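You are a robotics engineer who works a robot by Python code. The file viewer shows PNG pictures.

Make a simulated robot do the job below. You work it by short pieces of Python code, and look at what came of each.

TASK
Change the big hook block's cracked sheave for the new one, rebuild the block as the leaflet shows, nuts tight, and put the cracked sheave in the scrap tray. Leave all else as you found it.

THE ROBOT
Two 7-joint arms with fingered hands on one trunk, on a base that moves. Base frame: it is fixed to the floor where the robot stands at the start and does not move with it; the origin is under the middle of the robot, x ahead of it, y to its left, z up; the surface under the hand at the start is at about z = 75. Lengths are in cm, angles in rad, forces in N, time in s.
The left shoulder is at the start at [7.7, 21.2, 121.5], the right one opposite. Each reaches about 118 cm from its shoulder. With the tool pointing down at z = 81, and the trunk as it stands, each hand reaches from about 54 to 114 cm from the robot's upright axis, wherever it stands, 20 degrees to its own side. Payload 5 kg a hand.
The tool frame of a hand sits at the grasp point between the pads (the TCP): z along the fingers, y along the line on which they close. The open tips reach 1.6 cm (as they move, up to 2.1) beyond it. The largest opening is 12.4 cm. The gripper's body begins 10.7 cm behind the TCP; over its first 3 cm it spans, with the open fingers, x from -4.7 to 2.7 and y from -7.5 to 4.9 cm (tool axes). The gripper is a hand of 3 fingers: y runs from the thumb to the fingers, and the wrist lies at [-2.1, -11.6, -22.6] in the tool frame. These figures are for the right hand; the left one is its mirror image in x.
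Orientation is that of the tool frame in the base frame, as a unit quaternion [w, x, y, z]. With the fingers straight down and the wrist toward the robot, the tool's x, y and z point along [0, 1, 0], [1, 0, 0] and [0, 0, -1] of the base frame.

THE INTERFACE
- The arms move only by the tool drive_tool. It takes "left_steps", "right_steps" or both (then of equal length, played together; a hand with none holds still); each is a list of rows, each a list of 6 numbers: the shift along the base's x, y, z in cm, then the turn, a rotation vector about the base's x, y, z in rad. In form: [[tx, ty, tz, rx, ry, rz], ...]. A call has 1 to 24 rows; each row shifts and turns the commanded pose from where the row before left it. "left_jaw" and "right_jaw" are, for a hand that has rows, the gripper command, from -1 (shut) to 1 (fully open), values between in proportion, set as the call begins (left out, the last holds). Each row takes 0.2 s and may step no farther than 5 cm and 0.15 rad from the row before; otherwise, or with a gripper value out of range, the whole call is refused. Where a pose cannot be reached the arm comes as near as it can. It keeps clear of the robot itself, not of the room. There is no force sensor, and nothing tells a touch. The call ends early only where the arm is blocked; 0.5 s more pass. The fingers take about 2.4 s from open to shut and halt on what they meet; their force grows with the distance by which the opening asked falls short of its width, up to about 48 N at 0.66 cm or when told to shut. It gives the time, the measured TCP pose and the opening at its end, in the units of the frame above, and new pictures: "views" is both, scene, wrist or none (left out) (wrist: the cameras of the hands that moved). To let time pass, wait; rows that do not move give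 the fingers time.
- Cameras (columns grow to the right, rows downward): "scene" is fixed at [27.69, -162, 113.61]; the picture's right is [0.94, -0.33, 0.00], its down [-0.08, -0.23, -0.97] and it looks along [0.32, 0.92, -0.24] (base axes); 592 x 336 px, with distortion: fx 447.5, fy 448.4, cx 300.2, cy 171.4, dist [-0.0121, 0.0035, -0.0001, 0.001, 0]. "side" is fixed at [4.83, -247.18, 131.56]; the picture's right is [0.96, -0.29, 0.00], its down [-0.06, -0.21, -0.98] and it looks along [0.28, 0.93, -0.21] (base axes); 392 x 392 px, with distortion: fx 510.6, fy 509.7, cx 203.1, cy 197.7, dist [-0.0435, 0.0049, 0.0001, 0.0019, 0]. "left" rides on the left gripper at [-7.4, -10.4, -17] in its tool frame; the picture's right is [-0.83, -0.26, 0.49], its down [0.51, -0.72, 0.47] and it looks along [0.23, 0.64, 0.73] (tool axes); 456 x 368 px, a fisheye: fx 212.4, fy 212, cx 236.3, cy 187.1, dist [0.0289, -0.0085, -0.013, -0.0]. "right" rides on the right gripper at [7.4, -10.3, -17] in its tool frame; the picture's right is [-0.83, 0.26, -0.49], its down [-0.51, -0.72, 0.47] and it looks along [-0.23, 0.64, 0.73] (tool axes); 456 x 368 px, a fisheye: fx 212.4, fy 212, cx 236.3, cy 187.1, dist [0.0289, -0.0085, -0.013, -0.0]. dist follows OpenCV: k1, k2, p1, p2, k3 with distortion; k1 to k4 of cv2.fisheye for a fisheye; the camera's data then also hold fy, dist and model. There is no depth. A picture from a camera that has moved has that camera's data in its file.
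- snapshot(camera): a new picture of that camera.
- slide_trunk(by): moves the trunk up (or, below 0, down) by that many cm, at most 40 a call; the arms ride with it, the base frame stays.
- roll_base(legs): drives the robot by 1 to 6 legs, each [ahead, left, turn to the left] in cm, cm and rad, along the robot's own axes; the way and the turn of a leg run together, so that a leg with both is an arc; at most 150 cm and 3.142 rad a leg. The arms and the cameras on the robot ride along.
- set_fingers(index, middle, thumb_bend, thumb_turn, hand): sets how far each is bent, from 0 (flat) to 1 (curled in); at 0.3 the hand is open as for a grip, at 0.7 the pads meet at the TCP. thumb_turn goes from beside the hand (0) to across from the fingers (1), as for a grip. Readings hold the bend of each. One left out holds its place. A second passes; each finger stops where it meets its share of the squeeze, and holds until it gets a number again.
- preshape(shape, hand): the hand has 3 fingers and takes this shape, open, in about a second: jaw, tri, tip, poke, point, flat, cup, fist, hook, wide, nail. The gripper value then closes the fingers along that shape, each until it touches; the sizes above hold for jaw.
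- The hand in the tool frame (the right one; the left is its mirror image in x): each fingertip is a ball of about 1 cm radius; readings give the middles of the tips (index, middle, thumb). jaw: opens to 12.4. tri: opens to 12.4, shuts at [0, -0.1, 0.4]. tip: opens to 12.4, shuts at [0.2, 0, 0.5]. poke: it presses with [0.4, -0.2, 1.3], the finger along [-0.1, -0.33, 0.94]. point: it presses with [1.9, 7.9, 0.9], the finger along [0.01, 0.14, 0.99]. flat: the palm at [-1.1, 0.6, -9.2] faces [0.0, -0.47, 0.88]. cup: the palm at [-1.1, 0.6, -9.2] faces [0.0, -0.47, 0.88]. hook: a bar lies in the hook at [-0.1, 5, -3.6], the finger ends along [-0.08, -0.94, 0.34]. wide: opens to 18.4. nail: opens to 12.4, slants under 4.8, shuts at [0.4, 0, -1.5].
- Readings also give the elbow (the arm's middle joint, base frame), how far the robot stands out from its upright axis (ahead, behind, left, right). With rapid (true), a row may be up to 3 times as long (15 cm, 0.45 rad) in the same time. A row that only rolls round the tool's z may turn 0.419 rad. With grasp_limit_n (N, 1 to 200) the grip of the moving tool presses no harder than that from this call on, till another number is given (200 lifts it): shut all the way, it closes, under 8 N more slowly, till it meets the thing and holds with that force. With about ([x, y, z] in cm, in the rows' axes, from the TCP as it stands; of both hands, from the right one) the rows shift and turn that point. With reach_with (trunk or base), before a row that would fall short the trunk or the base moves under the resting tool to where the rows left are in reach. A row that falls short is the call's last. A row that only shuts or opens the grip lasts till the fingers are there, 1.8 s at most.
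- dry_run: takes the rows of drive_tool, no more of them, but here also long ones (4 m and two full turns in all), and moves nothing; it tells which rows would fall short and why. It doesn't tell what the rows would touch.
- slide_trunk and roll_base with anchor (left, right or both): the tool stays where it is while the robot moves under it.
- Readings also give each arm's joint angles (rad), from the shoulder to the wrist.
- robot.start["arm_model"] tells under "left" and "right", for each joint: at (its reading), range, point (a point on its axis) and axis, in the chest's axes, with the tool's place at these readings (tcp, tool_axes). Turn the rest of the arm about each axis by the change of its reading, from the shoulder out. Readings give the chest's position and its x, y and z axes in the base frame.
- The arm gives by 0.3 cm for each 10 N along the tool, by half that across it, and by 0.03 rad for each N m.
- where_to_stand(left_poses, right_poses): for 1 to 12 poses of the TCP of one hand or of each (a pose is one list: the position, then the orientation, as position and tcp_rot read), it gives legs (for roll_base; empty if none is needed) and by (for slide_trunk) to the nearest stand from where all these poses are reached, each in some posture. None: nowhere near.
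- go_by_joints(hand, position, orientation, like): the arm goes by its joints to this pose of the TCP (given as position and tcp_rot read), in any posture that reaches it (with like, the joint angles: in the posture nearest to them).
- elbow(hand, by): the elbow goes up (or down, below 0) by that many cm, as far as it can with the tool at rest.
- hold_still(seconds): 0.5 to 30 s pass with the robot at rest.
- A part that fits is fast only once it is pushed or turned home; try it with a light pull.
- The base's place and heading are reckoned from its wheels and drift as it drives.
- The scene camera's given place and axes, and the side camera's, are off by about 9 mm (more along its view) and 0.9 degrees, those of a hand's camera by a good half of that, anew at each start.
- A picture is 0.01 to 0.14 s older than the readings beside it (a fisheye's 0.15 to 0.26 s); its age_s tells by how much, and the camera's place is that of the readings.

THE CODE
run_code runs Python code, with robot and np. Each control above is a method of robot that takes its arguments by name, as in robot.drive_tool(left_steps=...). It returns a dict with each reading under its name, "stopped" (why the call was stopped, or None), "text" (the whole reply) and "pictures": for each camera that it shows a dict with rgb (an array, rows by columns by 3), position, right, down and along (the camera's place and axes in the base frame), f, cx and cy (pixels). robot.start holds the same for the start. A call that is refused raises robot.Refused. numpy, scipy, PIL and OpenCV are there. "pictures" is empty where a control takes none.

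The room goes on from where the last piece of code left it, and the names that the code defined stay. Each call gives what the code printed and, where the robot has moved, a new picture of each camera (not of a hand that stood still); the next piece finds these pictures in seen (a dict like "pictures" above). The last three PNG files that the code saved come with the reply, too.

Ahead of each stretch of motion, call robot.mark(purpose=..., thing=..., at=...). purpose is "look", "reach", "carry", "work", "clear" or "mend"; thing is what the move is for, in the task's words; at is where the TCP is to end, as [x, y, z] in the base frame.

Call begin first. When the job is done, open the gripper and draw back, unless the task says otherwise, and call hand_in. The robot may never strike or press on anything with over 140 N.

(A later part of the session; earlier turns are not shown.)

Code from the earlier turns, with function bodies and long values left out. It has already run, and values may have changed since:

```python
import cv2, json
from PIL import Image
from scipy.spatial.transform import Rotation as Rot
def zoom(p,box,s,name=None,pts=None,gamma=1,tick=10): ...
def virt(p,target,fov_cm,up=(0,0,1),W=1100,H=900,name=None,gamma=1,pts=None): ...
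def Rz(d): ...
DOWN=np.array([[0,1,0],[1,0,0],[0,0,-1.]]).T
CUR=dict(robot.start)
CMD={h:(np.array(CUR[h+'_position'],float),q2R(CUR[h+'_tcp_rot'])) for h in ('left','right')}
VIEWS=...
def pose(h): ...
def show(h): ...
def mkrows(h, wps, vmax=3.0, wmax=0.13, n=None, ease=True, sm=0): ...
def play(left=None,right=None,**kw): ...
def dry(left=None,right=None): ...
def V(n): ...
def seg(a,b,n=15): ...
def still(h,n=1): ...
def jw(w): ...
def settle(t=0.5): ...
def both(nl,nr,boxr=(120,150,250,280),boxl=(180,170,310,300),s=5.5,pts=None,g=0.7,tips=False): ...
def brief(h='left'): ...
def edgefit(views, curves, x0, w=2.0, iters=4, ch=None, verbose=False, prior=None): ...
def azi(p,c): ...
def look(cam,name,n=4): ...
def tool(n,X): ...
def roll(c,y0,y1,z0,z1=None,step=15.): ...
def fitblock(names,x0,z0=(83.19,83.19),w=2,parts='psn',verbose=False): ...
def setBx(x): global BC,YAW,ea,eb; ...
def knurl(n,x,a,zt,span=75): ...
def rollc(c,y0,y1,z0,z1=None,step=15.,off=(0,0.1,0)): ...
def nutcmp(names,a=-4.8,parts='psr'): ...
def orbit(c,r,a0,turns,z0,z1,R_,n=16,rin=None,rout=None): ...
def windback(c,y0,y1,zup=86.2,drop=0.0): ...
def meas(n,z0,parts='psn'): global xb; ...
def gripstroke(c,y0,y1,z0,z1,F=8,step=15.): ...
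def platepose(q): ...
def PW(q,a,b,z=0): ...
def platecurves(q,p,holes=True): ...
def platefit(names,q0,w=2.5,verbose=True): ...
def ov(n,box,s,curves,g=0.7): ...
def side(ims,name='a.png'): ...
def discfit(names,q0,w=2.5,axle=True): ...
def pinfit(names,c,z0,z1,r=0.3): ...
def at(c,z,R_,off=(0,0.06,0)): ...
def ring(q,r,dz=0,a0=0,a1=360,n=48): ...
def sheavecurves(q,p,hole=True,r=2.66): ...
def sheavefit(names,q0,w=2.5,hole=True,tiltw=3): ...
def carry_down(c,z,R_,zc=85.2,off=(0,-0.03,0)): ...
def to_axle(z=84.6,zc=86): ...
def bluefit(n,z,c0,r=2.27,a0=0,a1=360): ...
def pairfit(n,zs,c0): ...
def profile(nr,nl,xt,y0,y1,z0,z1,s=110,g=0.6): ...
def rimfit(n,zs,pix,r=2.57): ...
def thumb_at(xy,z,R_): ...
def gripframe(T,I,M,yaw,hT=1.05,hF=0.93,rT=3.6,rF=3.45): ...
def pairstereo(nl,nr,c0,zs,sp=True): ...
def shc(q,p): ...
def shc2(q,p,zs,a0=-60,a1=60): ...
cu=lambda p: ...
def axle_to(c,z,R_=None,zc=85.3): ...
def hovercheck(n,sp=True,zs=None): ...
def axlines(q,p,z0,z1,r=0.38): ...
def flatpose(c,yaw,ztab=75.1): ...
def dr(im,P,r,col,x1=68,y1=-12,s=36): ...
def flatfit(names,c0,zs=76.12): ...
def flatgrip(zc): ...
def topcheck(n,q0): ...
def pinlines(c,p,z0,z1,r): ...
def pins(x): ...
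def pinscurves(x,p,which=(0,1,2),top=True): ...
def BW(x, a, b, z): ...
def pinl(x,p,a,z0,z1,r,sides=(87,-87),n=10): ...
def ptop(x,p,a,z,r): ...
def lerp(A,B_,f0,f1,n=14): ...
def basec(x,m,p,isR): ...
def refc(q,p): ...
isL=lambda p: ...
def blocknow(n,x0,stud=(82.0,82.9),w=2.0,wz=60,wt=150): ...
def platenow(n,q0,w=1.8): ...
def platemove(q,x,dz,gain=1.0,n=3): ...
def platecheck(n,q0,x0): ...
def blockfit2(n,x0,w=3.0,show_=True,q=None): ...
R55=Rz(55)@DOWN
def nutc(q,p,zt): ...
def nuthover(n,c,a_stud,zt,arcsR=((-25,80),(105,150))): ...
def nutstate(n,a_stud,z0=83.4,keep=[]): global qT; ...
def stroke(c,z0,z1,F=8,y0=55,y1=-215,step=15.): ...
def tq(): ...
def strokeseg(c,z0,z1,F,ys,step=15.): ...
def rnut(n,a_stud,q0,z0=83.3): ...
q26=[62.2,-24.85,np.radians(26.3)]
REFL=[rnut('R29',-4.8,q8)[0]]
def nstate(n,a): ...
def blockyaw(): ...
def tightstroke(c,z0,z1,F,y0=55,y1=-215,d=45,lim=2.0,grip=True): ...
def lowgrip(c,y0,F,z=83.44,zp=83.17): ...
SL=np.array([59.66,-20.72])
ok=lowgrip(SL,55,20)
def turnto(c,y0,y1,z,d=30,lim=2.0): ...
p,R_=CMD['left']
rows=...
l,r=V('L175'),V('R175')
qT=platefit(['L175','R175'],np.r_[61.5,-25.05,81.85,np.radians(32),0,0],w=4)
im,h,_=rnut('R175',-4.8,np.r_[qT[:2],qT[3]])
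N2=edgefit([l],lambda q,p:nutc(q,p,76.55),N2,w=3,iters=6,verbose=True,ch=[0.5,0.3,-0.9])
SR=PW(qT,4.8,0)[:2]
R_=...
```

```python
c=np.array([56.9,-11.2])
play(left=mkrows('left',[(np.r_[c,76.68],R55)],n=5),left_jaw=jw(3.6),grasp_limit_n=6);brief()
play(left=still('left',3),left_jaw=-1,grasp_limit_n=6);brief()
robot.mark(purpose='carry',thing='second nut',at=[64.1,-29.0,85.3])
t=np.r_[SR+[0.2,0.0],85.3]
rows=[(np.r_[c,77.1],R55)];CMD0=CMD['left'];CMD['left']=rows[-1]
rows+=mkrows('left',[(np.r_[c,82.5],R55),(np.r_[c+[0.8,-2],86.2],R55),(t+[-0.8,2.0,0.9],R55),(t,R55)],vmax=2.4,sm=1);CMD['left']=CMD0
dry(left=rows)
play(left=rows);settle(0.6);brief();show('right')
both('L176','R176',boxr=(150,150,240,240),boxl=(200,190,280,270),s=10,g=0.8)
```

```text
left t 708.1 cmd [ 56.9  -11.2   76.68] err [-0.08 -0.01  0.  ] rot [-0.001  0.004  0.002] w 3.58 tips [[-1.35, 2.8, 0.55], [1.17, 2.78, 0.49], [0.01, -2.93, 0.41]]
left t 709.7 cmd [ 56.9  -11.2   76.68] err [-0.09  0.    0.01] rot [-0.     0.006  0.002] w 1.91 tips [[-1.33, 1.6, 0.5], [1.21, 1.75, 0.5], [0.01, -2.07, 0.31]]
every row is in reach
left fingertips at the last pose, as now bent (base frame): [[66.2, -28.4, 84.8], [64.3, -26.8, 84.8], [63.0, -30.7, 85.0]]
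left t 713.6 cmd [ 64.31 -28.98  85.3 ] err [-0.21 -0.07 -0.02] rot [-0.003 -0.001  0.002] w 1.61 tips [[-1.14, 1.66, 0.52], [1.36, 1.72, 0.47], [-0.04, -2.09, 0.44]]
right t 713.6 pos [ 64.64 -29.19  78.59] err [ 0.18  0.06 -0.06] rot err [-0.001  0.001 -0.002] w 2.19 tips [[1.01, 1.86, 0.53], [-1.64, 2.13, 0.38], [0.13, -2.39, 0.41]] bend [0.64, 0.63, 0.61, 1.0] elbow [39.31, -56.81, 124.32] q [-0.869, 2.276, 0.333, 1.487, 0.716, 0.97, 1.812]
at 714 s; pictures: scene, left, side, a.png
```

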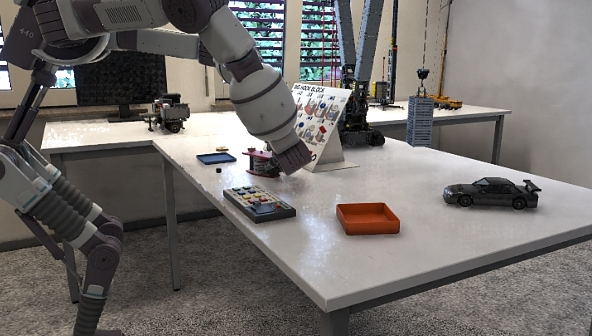

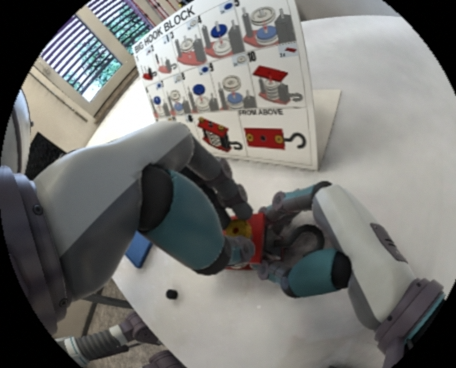

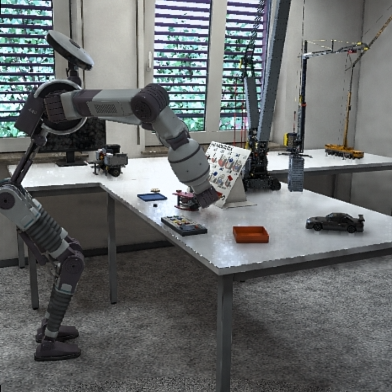

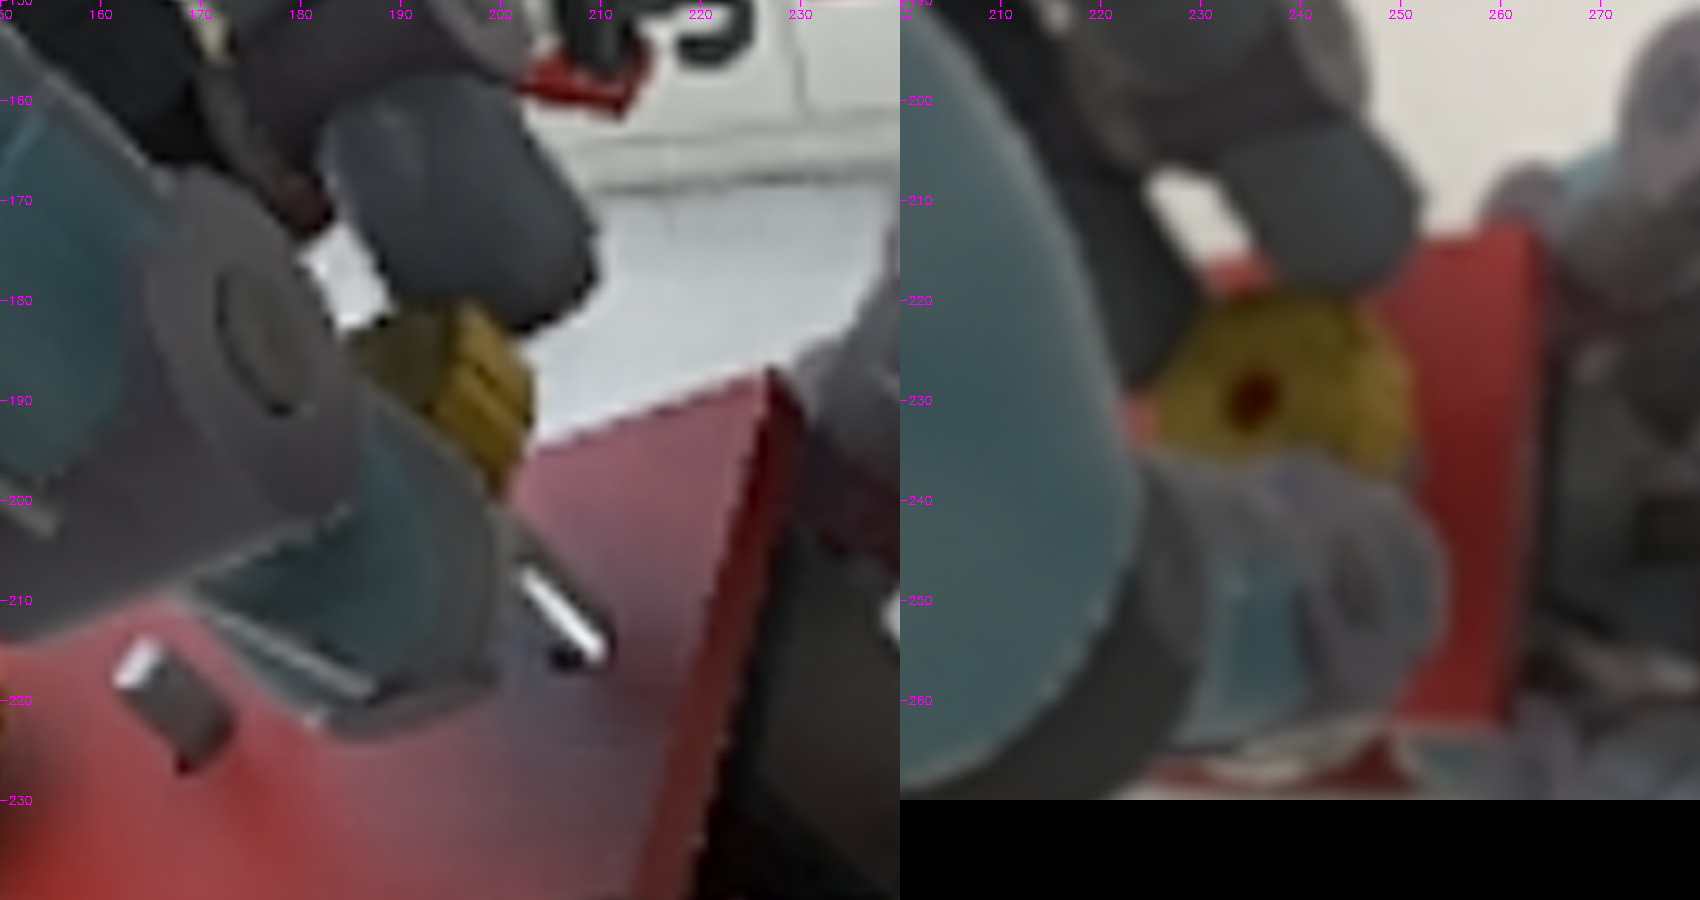

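```python
def nuthoverR(n,c,zt):
    l,r=V('L%d'%n),V('R%d'%n)
    def cu(q,p):
        Q=[q[0],q[1],q[2],0,0];a=azi(p,np.array(Q[:3]))
        if isL(p): return [ring(Q,0.27,0,n=14),ring(Q,1.28,0,a+20,a+90,12),ring(Q,1.28,0,a+150,a+185,6),ring(Q,1.28,-0.92,a+15,a+75,10)]
        return [ring(Q,1.28,-0.92,a+25,a+80,12),ring(Q,1.28,0,a+25,a+80,12),ring(Q,1.28,0,a+125,a+160,8)]
    q=edgefit([l,r],cu,[c[0],c[1],zt],w=2.5,iters=6,verbose=True);print('nut',q.round(2),'tool',tool('L%d'%n,q))
    def pc(s,p):
        Q=np.r_[s[:3],qT[3],0,0];W=lambda a,b,z=0:PW(Q,a-4.8,b,z)
        if isL(p): return [seg(W(6.2,-2.6),W(6.2,2.6),14),seg(W(4.9,2.85),W(5.9,2.85),6),seg(W(5.3,-2.85),W(6,-2.85),5)]
        return [seg(W(3.5,2.85),W(5.9,2.85),10),seg(W(6.2,-2.6),W(6.2,2.6),14),seg(W(0,-2.85),W(5.9,-2.85),14)]+pinlines(s,p,s[2]+0.2,s[2]+0.9,0.25)
    s=edgefit([l,r],pc,[SR[0],SR[1],81.85],w=2.5,iters=6,verbose=True);print('stud',s.round(2),'err',(s[:2]-q[:2]).round(2))
    side([ov('L%d'%n,(210,200,275,270),12,cu(q,l)+pc(s,l)+pinlines(s,l,81.85,83.3,0.25),0.7),ov('R%d'%n,(170,170,240,245),12,cu(q,r)+pc(s,r),0.7)],'a.png');return q,s
qn,s=nuthoverR(176,SR,85.15)
```

```text
med res 0.24 n 67
nut [ 63.96 -29.1   85.09] tool [ 0.06 -0.12  0.19]
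med res 0.28 n 58
stud [ 64.14 -28.97  81.88] err [0.18 0.13]
at 714 s; pictures: a.png
```

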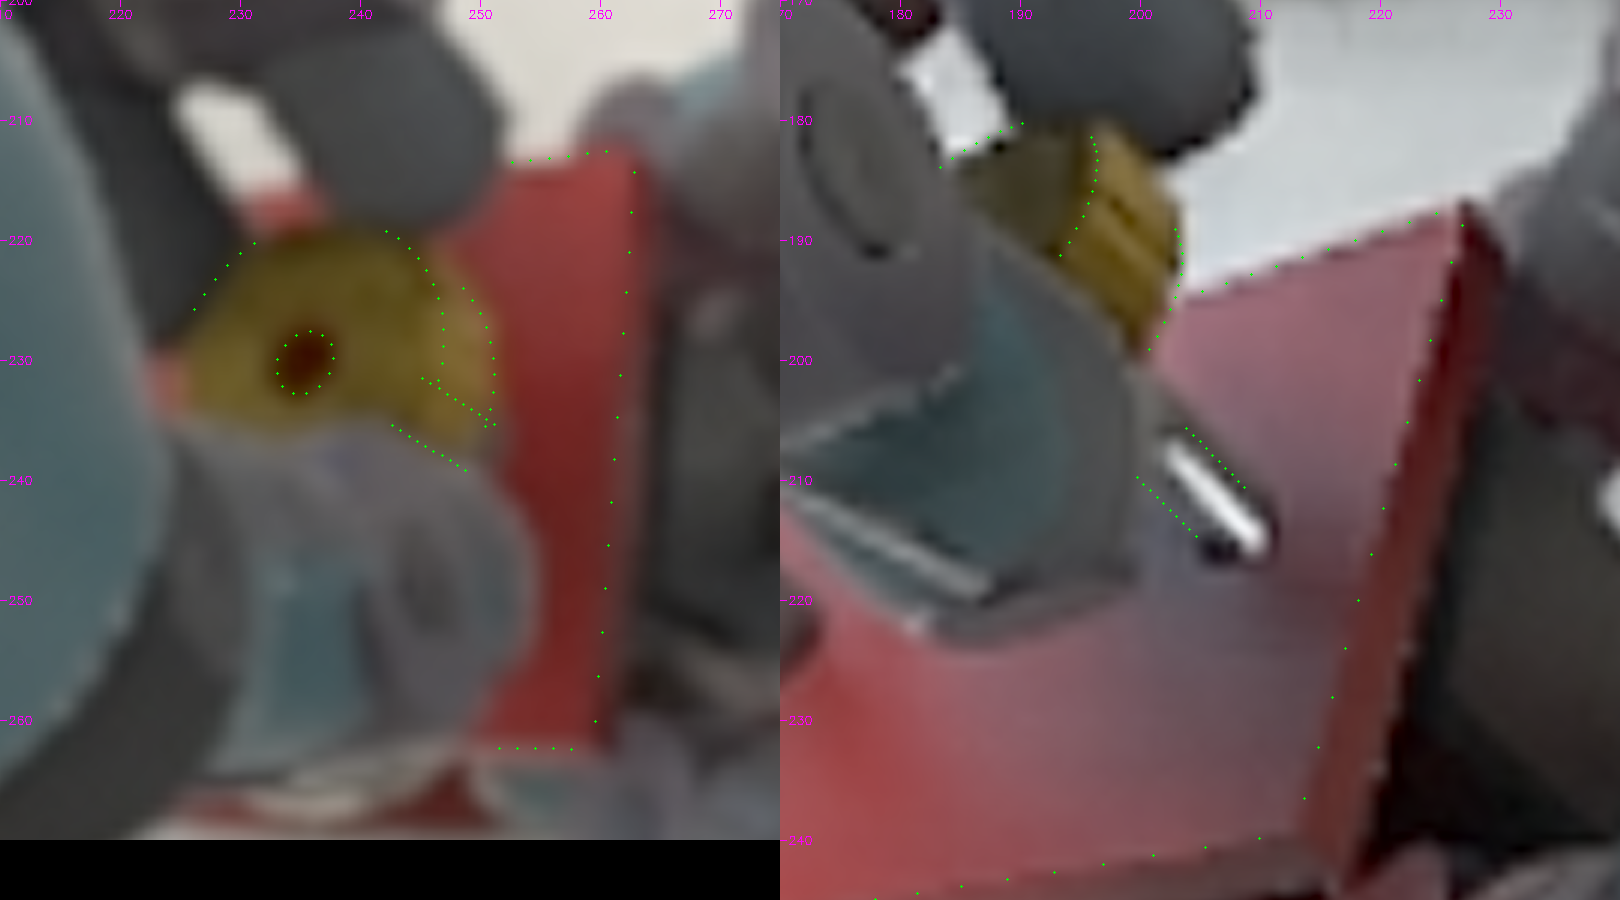

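```python
p,R_=CMD['left'];d=np.array([0.19,0.1,-0.12])
play(left=[(p+0.6*d,R_),(p+d,R_)]);settle(0.5);brief()
look('left','L177');look('right','R177')
qn,s=nuthoverR(177,qn[:2]+d[:2],qn[2]+d[2])
e=s[:2]+[0.03,0]-qn[:2]
if np.linalg.norm(e)<0.16:
    c=CMD['left'][0][:2]+0.7*e
    play(left=[(np.r_[c,z],R_) for z in (85.0,84.85,84.7,84.5,84.3,84.1,83.95)]);settle(0.5);brief()
    both('L178','R178',boxr=(160,160,250,250),boxl=(200,190,280,270),s=10,g=0.8)
```

```text
left t 714.7 cmd [ 64.5  -28.88  85.18] err [-0.04 -0.17  0.  ] rot [-0.003 -0.001  0.002] w 1.61 tips [[-1.14, 1.66, 0.52], [1.36, 1.72, 0.47], [-0.04, -2.09, 0.44]]
med res 0.25 n 61
nut [ 64.34 -29.3   85.23] tool [-0.04 -0.26 -0.05]
med res 0.19 n 67
stud [ 64.13 -29.05  81.93] err [-0.21  0.25]
at 715 s; pictures: scene, left, side, a.png
```

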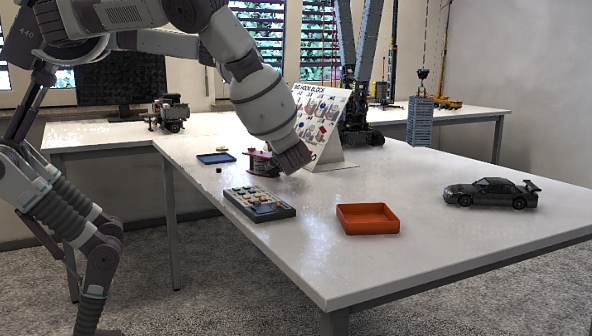

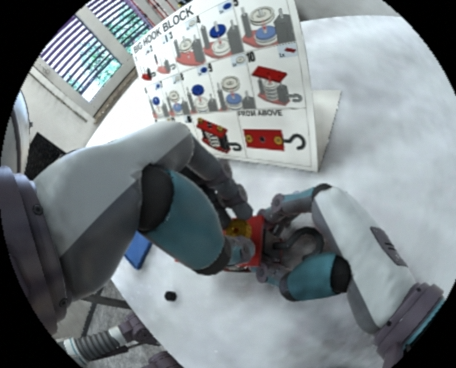

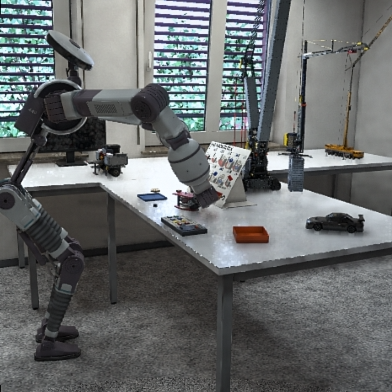

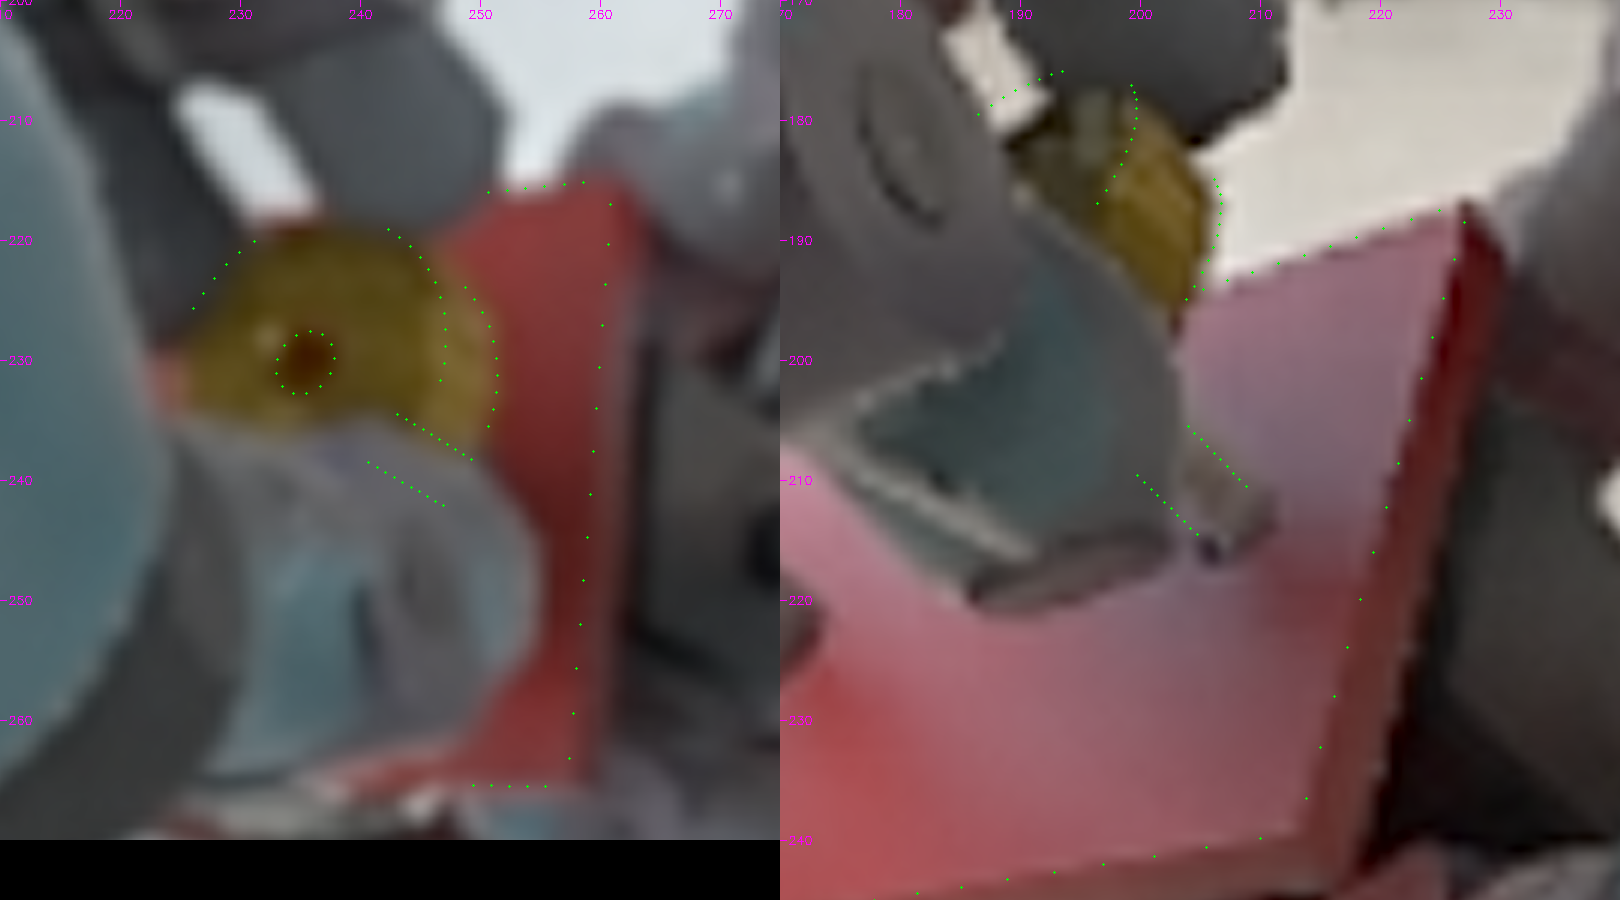

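```python
def studL(n,zp=81.88):
    l=V('L%d'%n)
    def pc(s,p):
        Q=np.r_[s[:2],zp,qT[3],0,0];W=lambda a,b,z=0:PW(Q,a-4.8,b,z)
        return [seg(W(6.2,-2.6),W(6.2,2.6),14),seg(W(4.9,2.85),W(5.9,2.85),6),seg(W(5.3,-2.85),W(6,-2.85),5)]
    s=edgefit([l],pc,[64.14,-29.0],w=2.5,iters=6);v=VIEWS['L%d'%n];nut=v['tp']+v['tR']@np.array([0.05,-0.12,0.17])
    print(n,'stud',s.round(2),'nut',nut.round(2),'err',(s-nut[:2]).round(2));return s-nut[:2]
studL(176);studL(177)
```

```text
176 stud [ 64.29 -29.16] nut [ 63.97 -29.11  85.11] err [ 0.32 -0.05]
177 stud [ 64.19 -29.1 ] nut [ 64.35 -29.14  85.01] err [-0.16  0.03]
at 715 s; pictures: none, as the robot has not moved
```

```python
p,R_=CMD['left'];c=p[:2]+np.array([-0.14,0.04])
play(left=[(np.r_[c,z],R_) for z in (85.1,85.0,84.85,84.7,84.5,84.35)]);settle(0.5);brief()
both('L178','R178',boxr=(160,160,250,250),boxl=(200,190,280,270),s=10,g=0.8);studL(178)
```

```text
left t 716.9 cmd [ 64.36 -28.84  84.35] err [-0.04 -0.09  0.03] rot [-0.003 -0.001  0.002] w 1.75 tips [[-1.24, 1.42, 0.44], [1.36, 1.72, 0.47], [0.07, -2.09, 0.34]]
178 stud [ 64.19 -29.23] nut [ 64.19 -28.99  84.13] err [-0.   -0.25]
at 717 s; pictures: scene, left, side, a.png
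```

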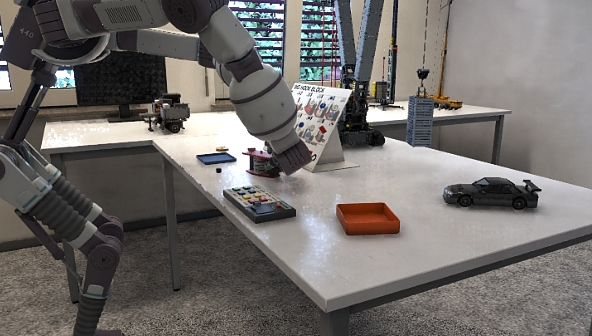

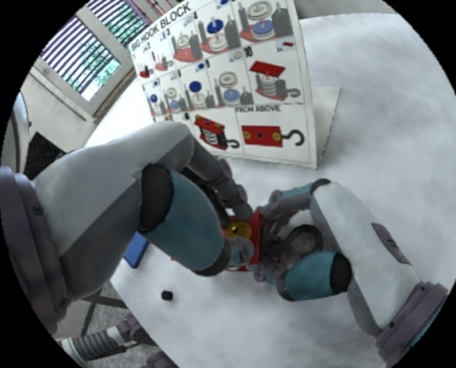

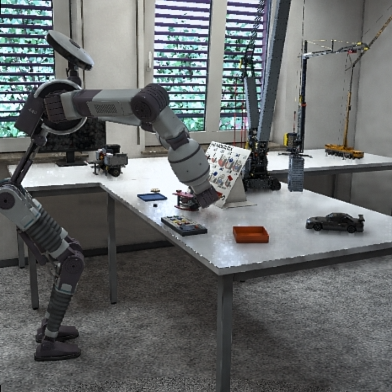

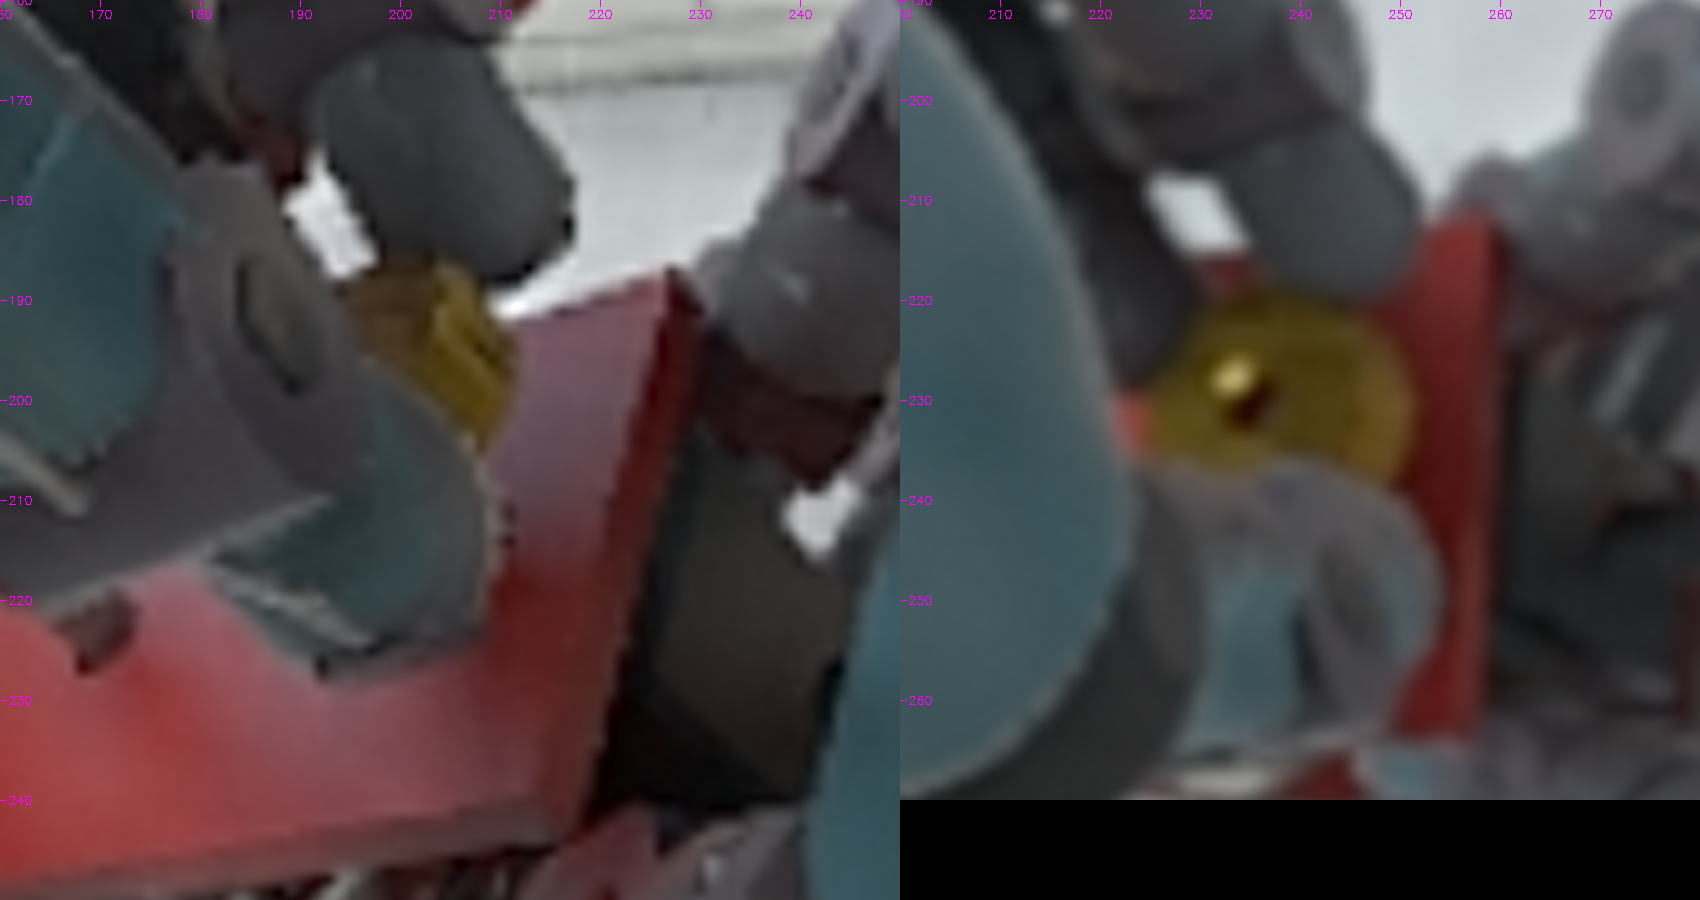

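```python
p,R_=CMD['left'];SR=np.array([64.22,-28.98])
robot.mark(purpose='work',thing='second nut',at=[64.2,-29.0,83.5])
play(left=[(np.r_[p[:2]+[-0.03,-0.03],z],R_) for z in (84.1,83.85,83.68,83.56)],grasp_limit_n=8);brief()
rows=rollc(SR,55,-215,83.54,83.47,step=15,off=(0,-0.05,0))
play(left=rows);tq()
look('right','R179');look('left','L179')
windback(SR,-215,55,86.0);settle(0.5)
REFL=[rnut('R63',4.8,q26)[0]]
s0=nstate(180,4.8)
```

```text
left t 717.9 cmd [ 64.33 -28.87  83.56] err [-0.05 -0.04  0.2 ] rot [-0.003 -0.001  0.002] w 1.8 tips [[-1.24, 1.42, 0.44], [1.15, 1.7, 0.38], [-0.04, -2.2, 0.29]]
yaw 145 L rot [-0.     0.004  0.005] err [0.   0.21 0.02] w 1.79 tips [[-1.24, 1.52, 0.54], [1.15, 1.51, 0.45], [0.04, -2.17, 0.31]] | R rot [ 0.    -0.    -0.003] [[1.01, 1.86, 0.53], [-1.64, 2.13, 0.38], [0.13, -2.39, 0.41]]
plate [ 61.61 -25.3   82.19] yaw 30.8 stud [ 64.06 -29.42] nut [ 64.2  -29.32  83.31] nut top over plate 1.12, R only 1.16
height 1.29
at 729 s; pictures: scene, left, side, a.png, b.png
```

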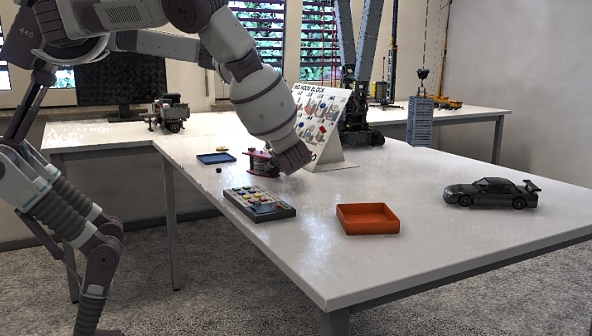

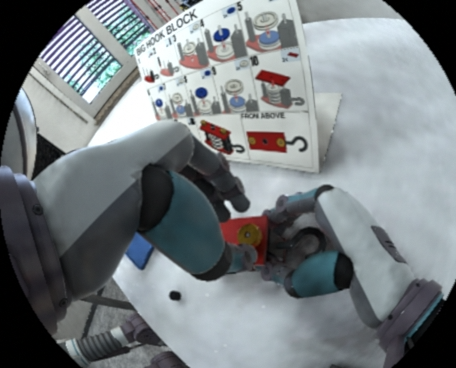

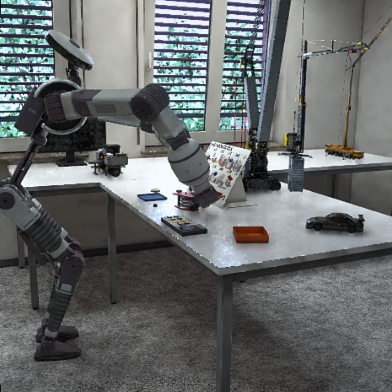

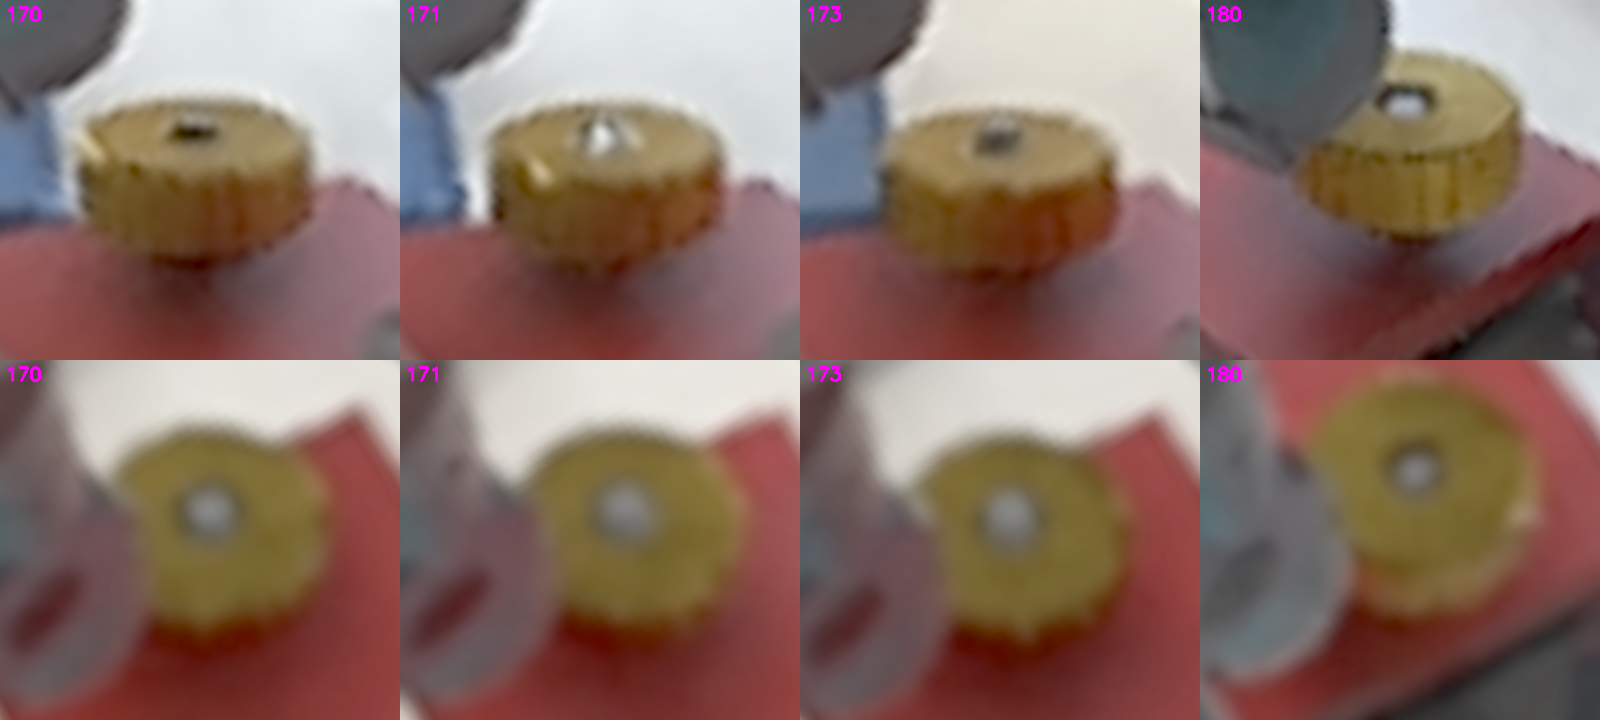

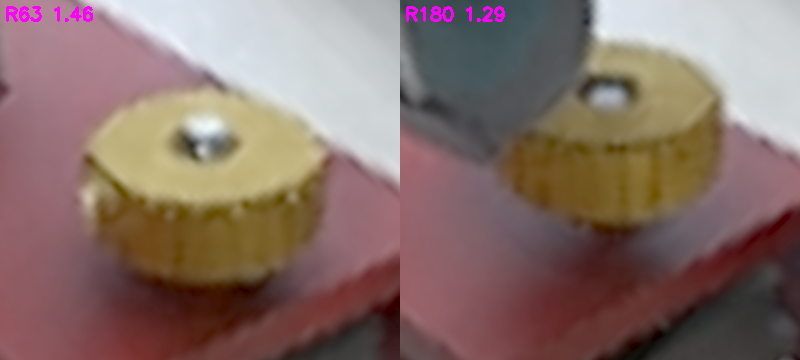

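```python
qT=np.r_[61.66,-24.86,81.86,np.radians(30.8),0,0]
def rnutR(n,yaw,s0,z0=83.45):
    r=V(n)
    def pc(s,p):
        Q=np.r_[s[:2],81.8,s[2],0,0];W=lambda a,b,z=0:PW(Q,a-4.8,b,z)
        return [seg(W(5.3,2.85),W(6.0,2.85),5),seg(W(6.2,-2.6),W(6.2,2.6),14),seg(W(6.2,-2.6,-0.55),W(6.2,2.6,-0.55),14),seg(W(-5.9,-2.85),W(5.9,-2.85),24),seg(W(-6.2,-2.6),W(-6.2,-1.2),5)]
    s=edgefit([r],pc,[s0[0],s0[1],np.radians(yaw)],w=3,iters=7)
    def nc(q,p):
        Q=[q[0],s[1],q[1],0,0];a=azi(p,np.array(Q[:3]));return [ring(Q,1.28,-0.92,a-50,a+80,22),ring(Q,1.28,0,a-30,a+80,18),ring(Q,1.28,0,a+110,a+165,10),seg(ring(Q,1.28,-0.15,a+88,a+88,1)[0],ring(Q,1.28,-0.8,a+88,a+88,1)[0],6)]
    best=None
    q=edgefit([r],nc,[s[0],z0],w=3,iters=7)
    im=virt(r,np.r_[s[:2],82.8],4.5,W=400,H=360,gamma=0.6,pts=np.vstack(nc(q,r)));cv2.putText(im,'%s %.2f'%(n,q[1]-81.8),(5,20),0,0.6,(255,0,255),2);print(n,s[:2].round(2),'yaw %.1f'%np.degrees(s[2]),'h %.2f'%(q[1]-81.8));return im,s
RI=[rnutR(n,26.3,(64.4,-29.2),83.25)[0] for n in('R43','R63','R76')]+[rnutR('R180',30.8,(64.15,-29.0),83.55)[0]]
Image.fromarray(np.hstack(RI)).save('a.png')
```

```text
R43 [ 64.45 -29.33] yaw 27.8 h 1.51
R63 [ 64.33 -29.34] yaw 24.9 h 1.46
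R76 [ 64.29 -29.25] yaw 27.9 h 1.76
R180 [ 64.13 -28.91] yaw 31.0 h 1.71
at 729 s; pictures: a.png
```

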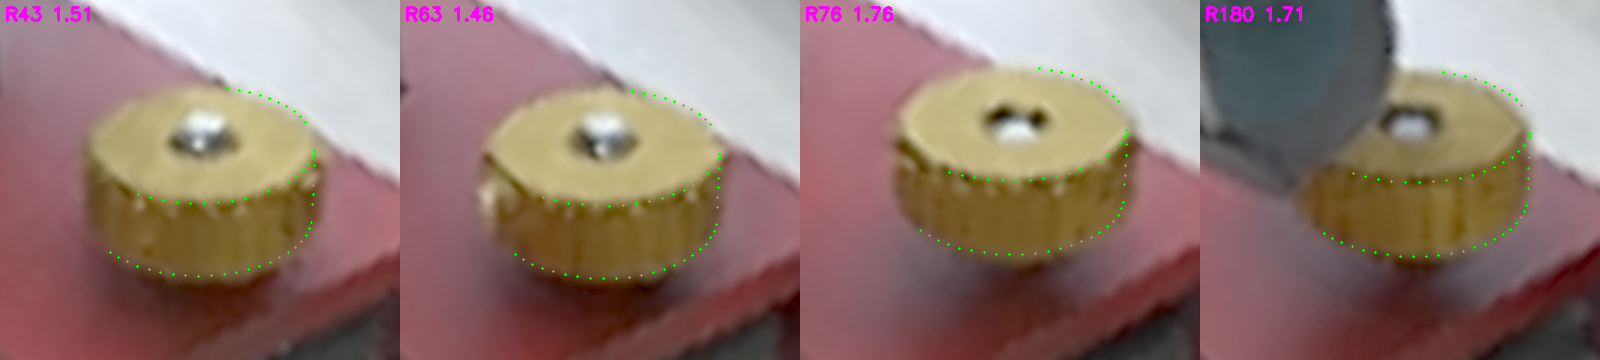

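```python
SR=np.array([64.2,-29.02])
robot.mark(purpose='work',thing='second nut',at=[64.2,-29.0,83.4])
for z0,z1 in((83.56,83.46),(83.52,83.42),(83.48,83.4)):
    stroke(SR,z0,z1,8);windback(SR,-215,55,86.0)
    if CUR.get('stopped'): break
settle(0.5);look('right','R181');look('left','L181')
im,s=rnutR('R181',30.8,(64.15,-29.0),83.35);RI.append(im);Image.fromarray(np.hstack([RI[1]]+RI[-2:])).save('a.png');show('right')
```

```text
left t 731.6 cmd [ 64.22 -29.    83.56] err [ 0.1  -0.07  0.03] rot [-0.002 -0.006 -0.005] w 1.7 tips [[-1.28, 1.61, 0.53], [1.22, 1.84, 0.45], [-0.03, -2.07, 0.36]]
left t 736.5 cmd [ 64.18 -29.    83.46] err [ 0.08 -0.09  0.09] rot [-0.008  0.003  0.   ] w 1.77 tips [[-1.26, 1.47, 0.52], [1.26, 1.72, 0.4], [-0.16, -2.06, 0.28]]
left t 745.3 cmd [ 64.22 -29.    83.52] err [-0.13  0.08  0.16] rot [ 0.001  0.002 -0.003] w 1.83 tips [[-1.2, 1.79, 0.41], [1.33, 1.56, 0.49], [-0.04, -2.06, 0.23]]
left t 749.8 cmd [ 64.18 -29.    83.42] err [-0.16 -0.11  0.2 ] rot [-0.005  0.006  0.003] w 1.56 tips [[-1.2, 1.79, 0.41], [1.24, 1.54, 0.36], [0.02, -2.17, 0.41]]
left t 758.5 cmd [ 64.22 -29.    83.48] err [ 0.08 -0.    0.35] rot [-0.003  0.005 -0.   ] w 1.77 tips [[-1.18, 1.74, 0.52], [1.38, 1.58, 0.56], [0.02, -2.08, 0.27]]
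left t 763.2 cmd [ 64.18 -29.    83.4 ] err [-0.02 -0.19  0.21] rot [-0.007  0.005  0.   ] w 1.53 tips [[-1.19, 1.65, 0.51], [1.11, 1.51, 0.47], [-0.08, -2.06, 0.46]]
R181 [ 64.18 -29.01] yaw 30.0 h 1.49
right t 769.9 pos [ 64.62 -29.17  78.6 ] err [ 0.16  0.08 -0.05] rot err [-0.001 -0.001  0.   ] w 2.05 tips [[0.74, 1.86, 0.47], [-1.58, 2.1, 0.43], [-0.02, -2.43, 0.28]] bend [0.64, 0.63, 0.61, 1.0] elbow [39.18, -56.78, 124.26] q [-0.864, 2.274, 0.332, 1.489, 0.714, 0.97, 1.813]
at 770 s; pictures: scene, side, a.png
```

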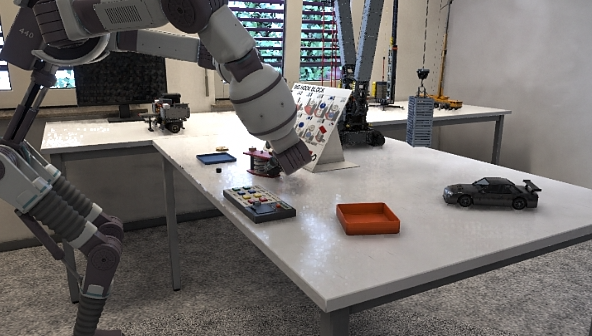

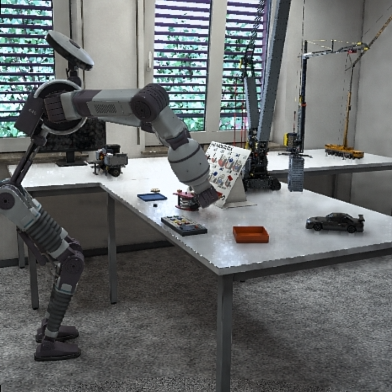

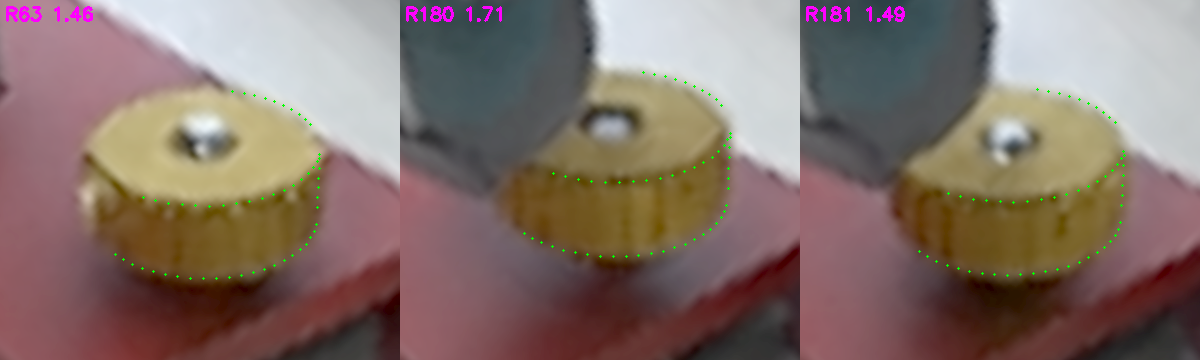

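```python
def byaw(tag='Rt'):
    look('right',tag,n=2);r=V(tag)
    def pc(s,p):
        Q=np.r_[s[:2],81.86,s[2],0,0];W=lambda a,b,z=0:PW(Q,a,b,z)
        return [seg(W(6.2,-2.6,-0.55),W(6.2,2.6,-0.55),14),seg(W(-5.9,-2.85,-0.55),W(-2.5,-2.85,-0.55),12),seg(W(-6.2,-2.6),W(-6.2,-1.2),5),seg(W(-5.9,-2.85),W(5.9,-2.85),24)]
    global BY
    BY=edgefit([r],pc,BY,w=3.5,iters=7);return BY[:2].round(2),round(np.degrees(BY[2]),1)
BY=np.r_[61.75,-24.85,np.radians(30.2)]
def firmgrip(c,y0,z=83.42,zp=83.3,w=1.6,F=20):
    R_=Rz(y0)@DOWN;off=np.array([0,-0.05,0]);t=lambda zz:(np.r_[c,zz]-R_@off,R_)
    play(left=mkrows('left',[t(z)],n=4))
    play(left=still('left',2),left_jaw=jw(w),grasp_limit_n=8);tq()
    play(left=[t(zp)]*2,left_jaw=jw(w),grasp_limit_n=F);tq()
def turnmon(c,y0,y1,z,d=45,lim=2.0,tag=None):
    b0=byaw();print(b0);y=y0;k=0
    while y>y1+1:
        yn=max(y-d,y1)
        play(left=rollc(c,y,yn,z,z,step=14,off=(0,-0.05,0)));tq();b=byaw('Rt%d'%k);k+=1;print('   block',b);y=yn
        p,Rr=pose('left');e=Rot.from_matrix(Rr@CMD['left'][1].T).as_rotvec()
        if abs(b[1]-b0[1])>lim or e[2]>0.014 or p[2]>83.8 or abs(CUR['left_fingertips'][2][0])>0.4: print('stop');break
    ims=[zoom(V('Rt%d'%i),(170,165,250,245),5,gamma=0.8) for i in range(k)]
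    while len(ims)%3: ims.append(ims[0]*0)
    Image.fromarray(np.vstack([np.hstack(ims[i:i+3]) for i in range(0,len(ims),3)])).save('a.png')
    return y
firmgrip(SR,55)
ycur=turnmon(SR,55,-215,83.3)
```

```text
yaw 55 L rot [-0.003 -0.001  0.006] err [ 0.01 -0.13  0.3 ] w 1.98 tips [[-1.15, 1.88, 0.46], [1.3, 1.94, 0.43], [-0.02, -1.89, 0.39]] | R rot [-0.001 -0.001  0.   ] [[0.74, 1.86, 0.47], [-1.58, 2.1, 0.43], [-0.02, -2.43, 0.28]]
yaw 55 L rot [-0.001 -0.004  0.006] err [-0.2  -0.09  0.36] w 1.69 tips [[-1.33, 1.82, 0.52], [1.22, 1.82, 0.44], [0.02, -1.77, 0.29]] | R rot [-0.001 -0.001  0.   ] [[0.74, 1.86, 0.47], [-1.58, 2.1, 0.43], [-0.02, -2.43, 0.28]]
(array([ 61.81, -24.89]), np.float64(29.3))
yaw 10 L rot [ 0.002 -0.004 -0.003] err [-0.17 -0.19  0.33] w 1.73 tips [[-1.33, 1.82, 0.52], [1.22, 1.82, 0.44], [0.03, -1.85, 0.38]] | R rot [-0.001 -0.001  0.   ] [[0.74, 1.86, 0.47], [-1.58, 2.1, 0.43], [-0.02, -2.43, 0.28]]
   block (array([ 61.86, -24.96]), np.float64(29.1))
yaw -35 L rot [ 0.    -0.009  0.   ] err [-0.16 -0.18  0.28] w 1.78 tips [[-1.22, 1.84, 0.42], [1.22, 1.82, 0.44], [0.06, -1.75, 0.28]] | R rot [-0.001 -0.001  0.   ] [[0.74, 1.86, 0.47], [-1.58, 2.1, 0.43], [-0.02, -2.43, 0.28]]
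   block (array([ 61.88, -25.  ]), np.float64(28.8))
yaw -80 L rot [-0.004 -0.002  0.002] err [-0.11 -0.12  0.3 ] w 1.76 tips [[-1.21, 1.69, 0.37], [1.22, 1.82, 0.44], [-0.07, -1.89, 0.28]] | R rot [-0.001 -0.001  0.   ] [[0.74, 1.86, 0.47], [-1.58, 2.1, 0.43], [-0.02, -2.43, 0.28]]
   block (array([ 61.84, -25.01]), np.float64(28.9))
yaw -125 L rot [-0.009 -0.001 -0.003] err [0.1  0.03 0.33] w 1.79 tips [[-1.29, 1.67, 0.44], [1.22, 1.82, 0.44], [-0.13, -2.0, 0.27]] | R rot [ 0.    -0.002 -0.001] [[0.74, 1.86, 0.47], [-1.58, 2.1, 0.43], [-0.05, -2.34, 0.41]]
   block (array([ 61.69, -25.18]), np.float64(28.2))
yaw -170 L rot [-0.007  0.004 -0.   ] err [ 0.22 -0.    0.29] w 1.77 tips [[-1.29, 1.67, 0.44], [1.35, 1.79, 0.44], [-0.13, -2.0, 0.27]] | R rot [ 0.002 -0.001  0.001] [[0.74, 1.86, 0.47], [-1.58, 2.1, 0.43], [0.04, -2.49, 0.38]]
   block (array([ 61.65, -25.18]), np.float64(28.2))
yaw 145 L rot [-0.009 -0.     0.   ] err [ 0.21 -0.06  0.27] w 1.81 tips [[-1.2, 1.63, 0.43], [1.35, 1.79, 0.44], [0.05, -1.84, 0.26]] | R rot [0.003 0.    0.   ] [[0.74, 1.86, 0.47], [-1.62, 1.98, 0.51], [0.04, -2.49, 0.38]]
   block (array([ 61.41, -24.99]), np.float64(25.1))
stop
at 783 s; pictures: scene, left, side, a.png
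```

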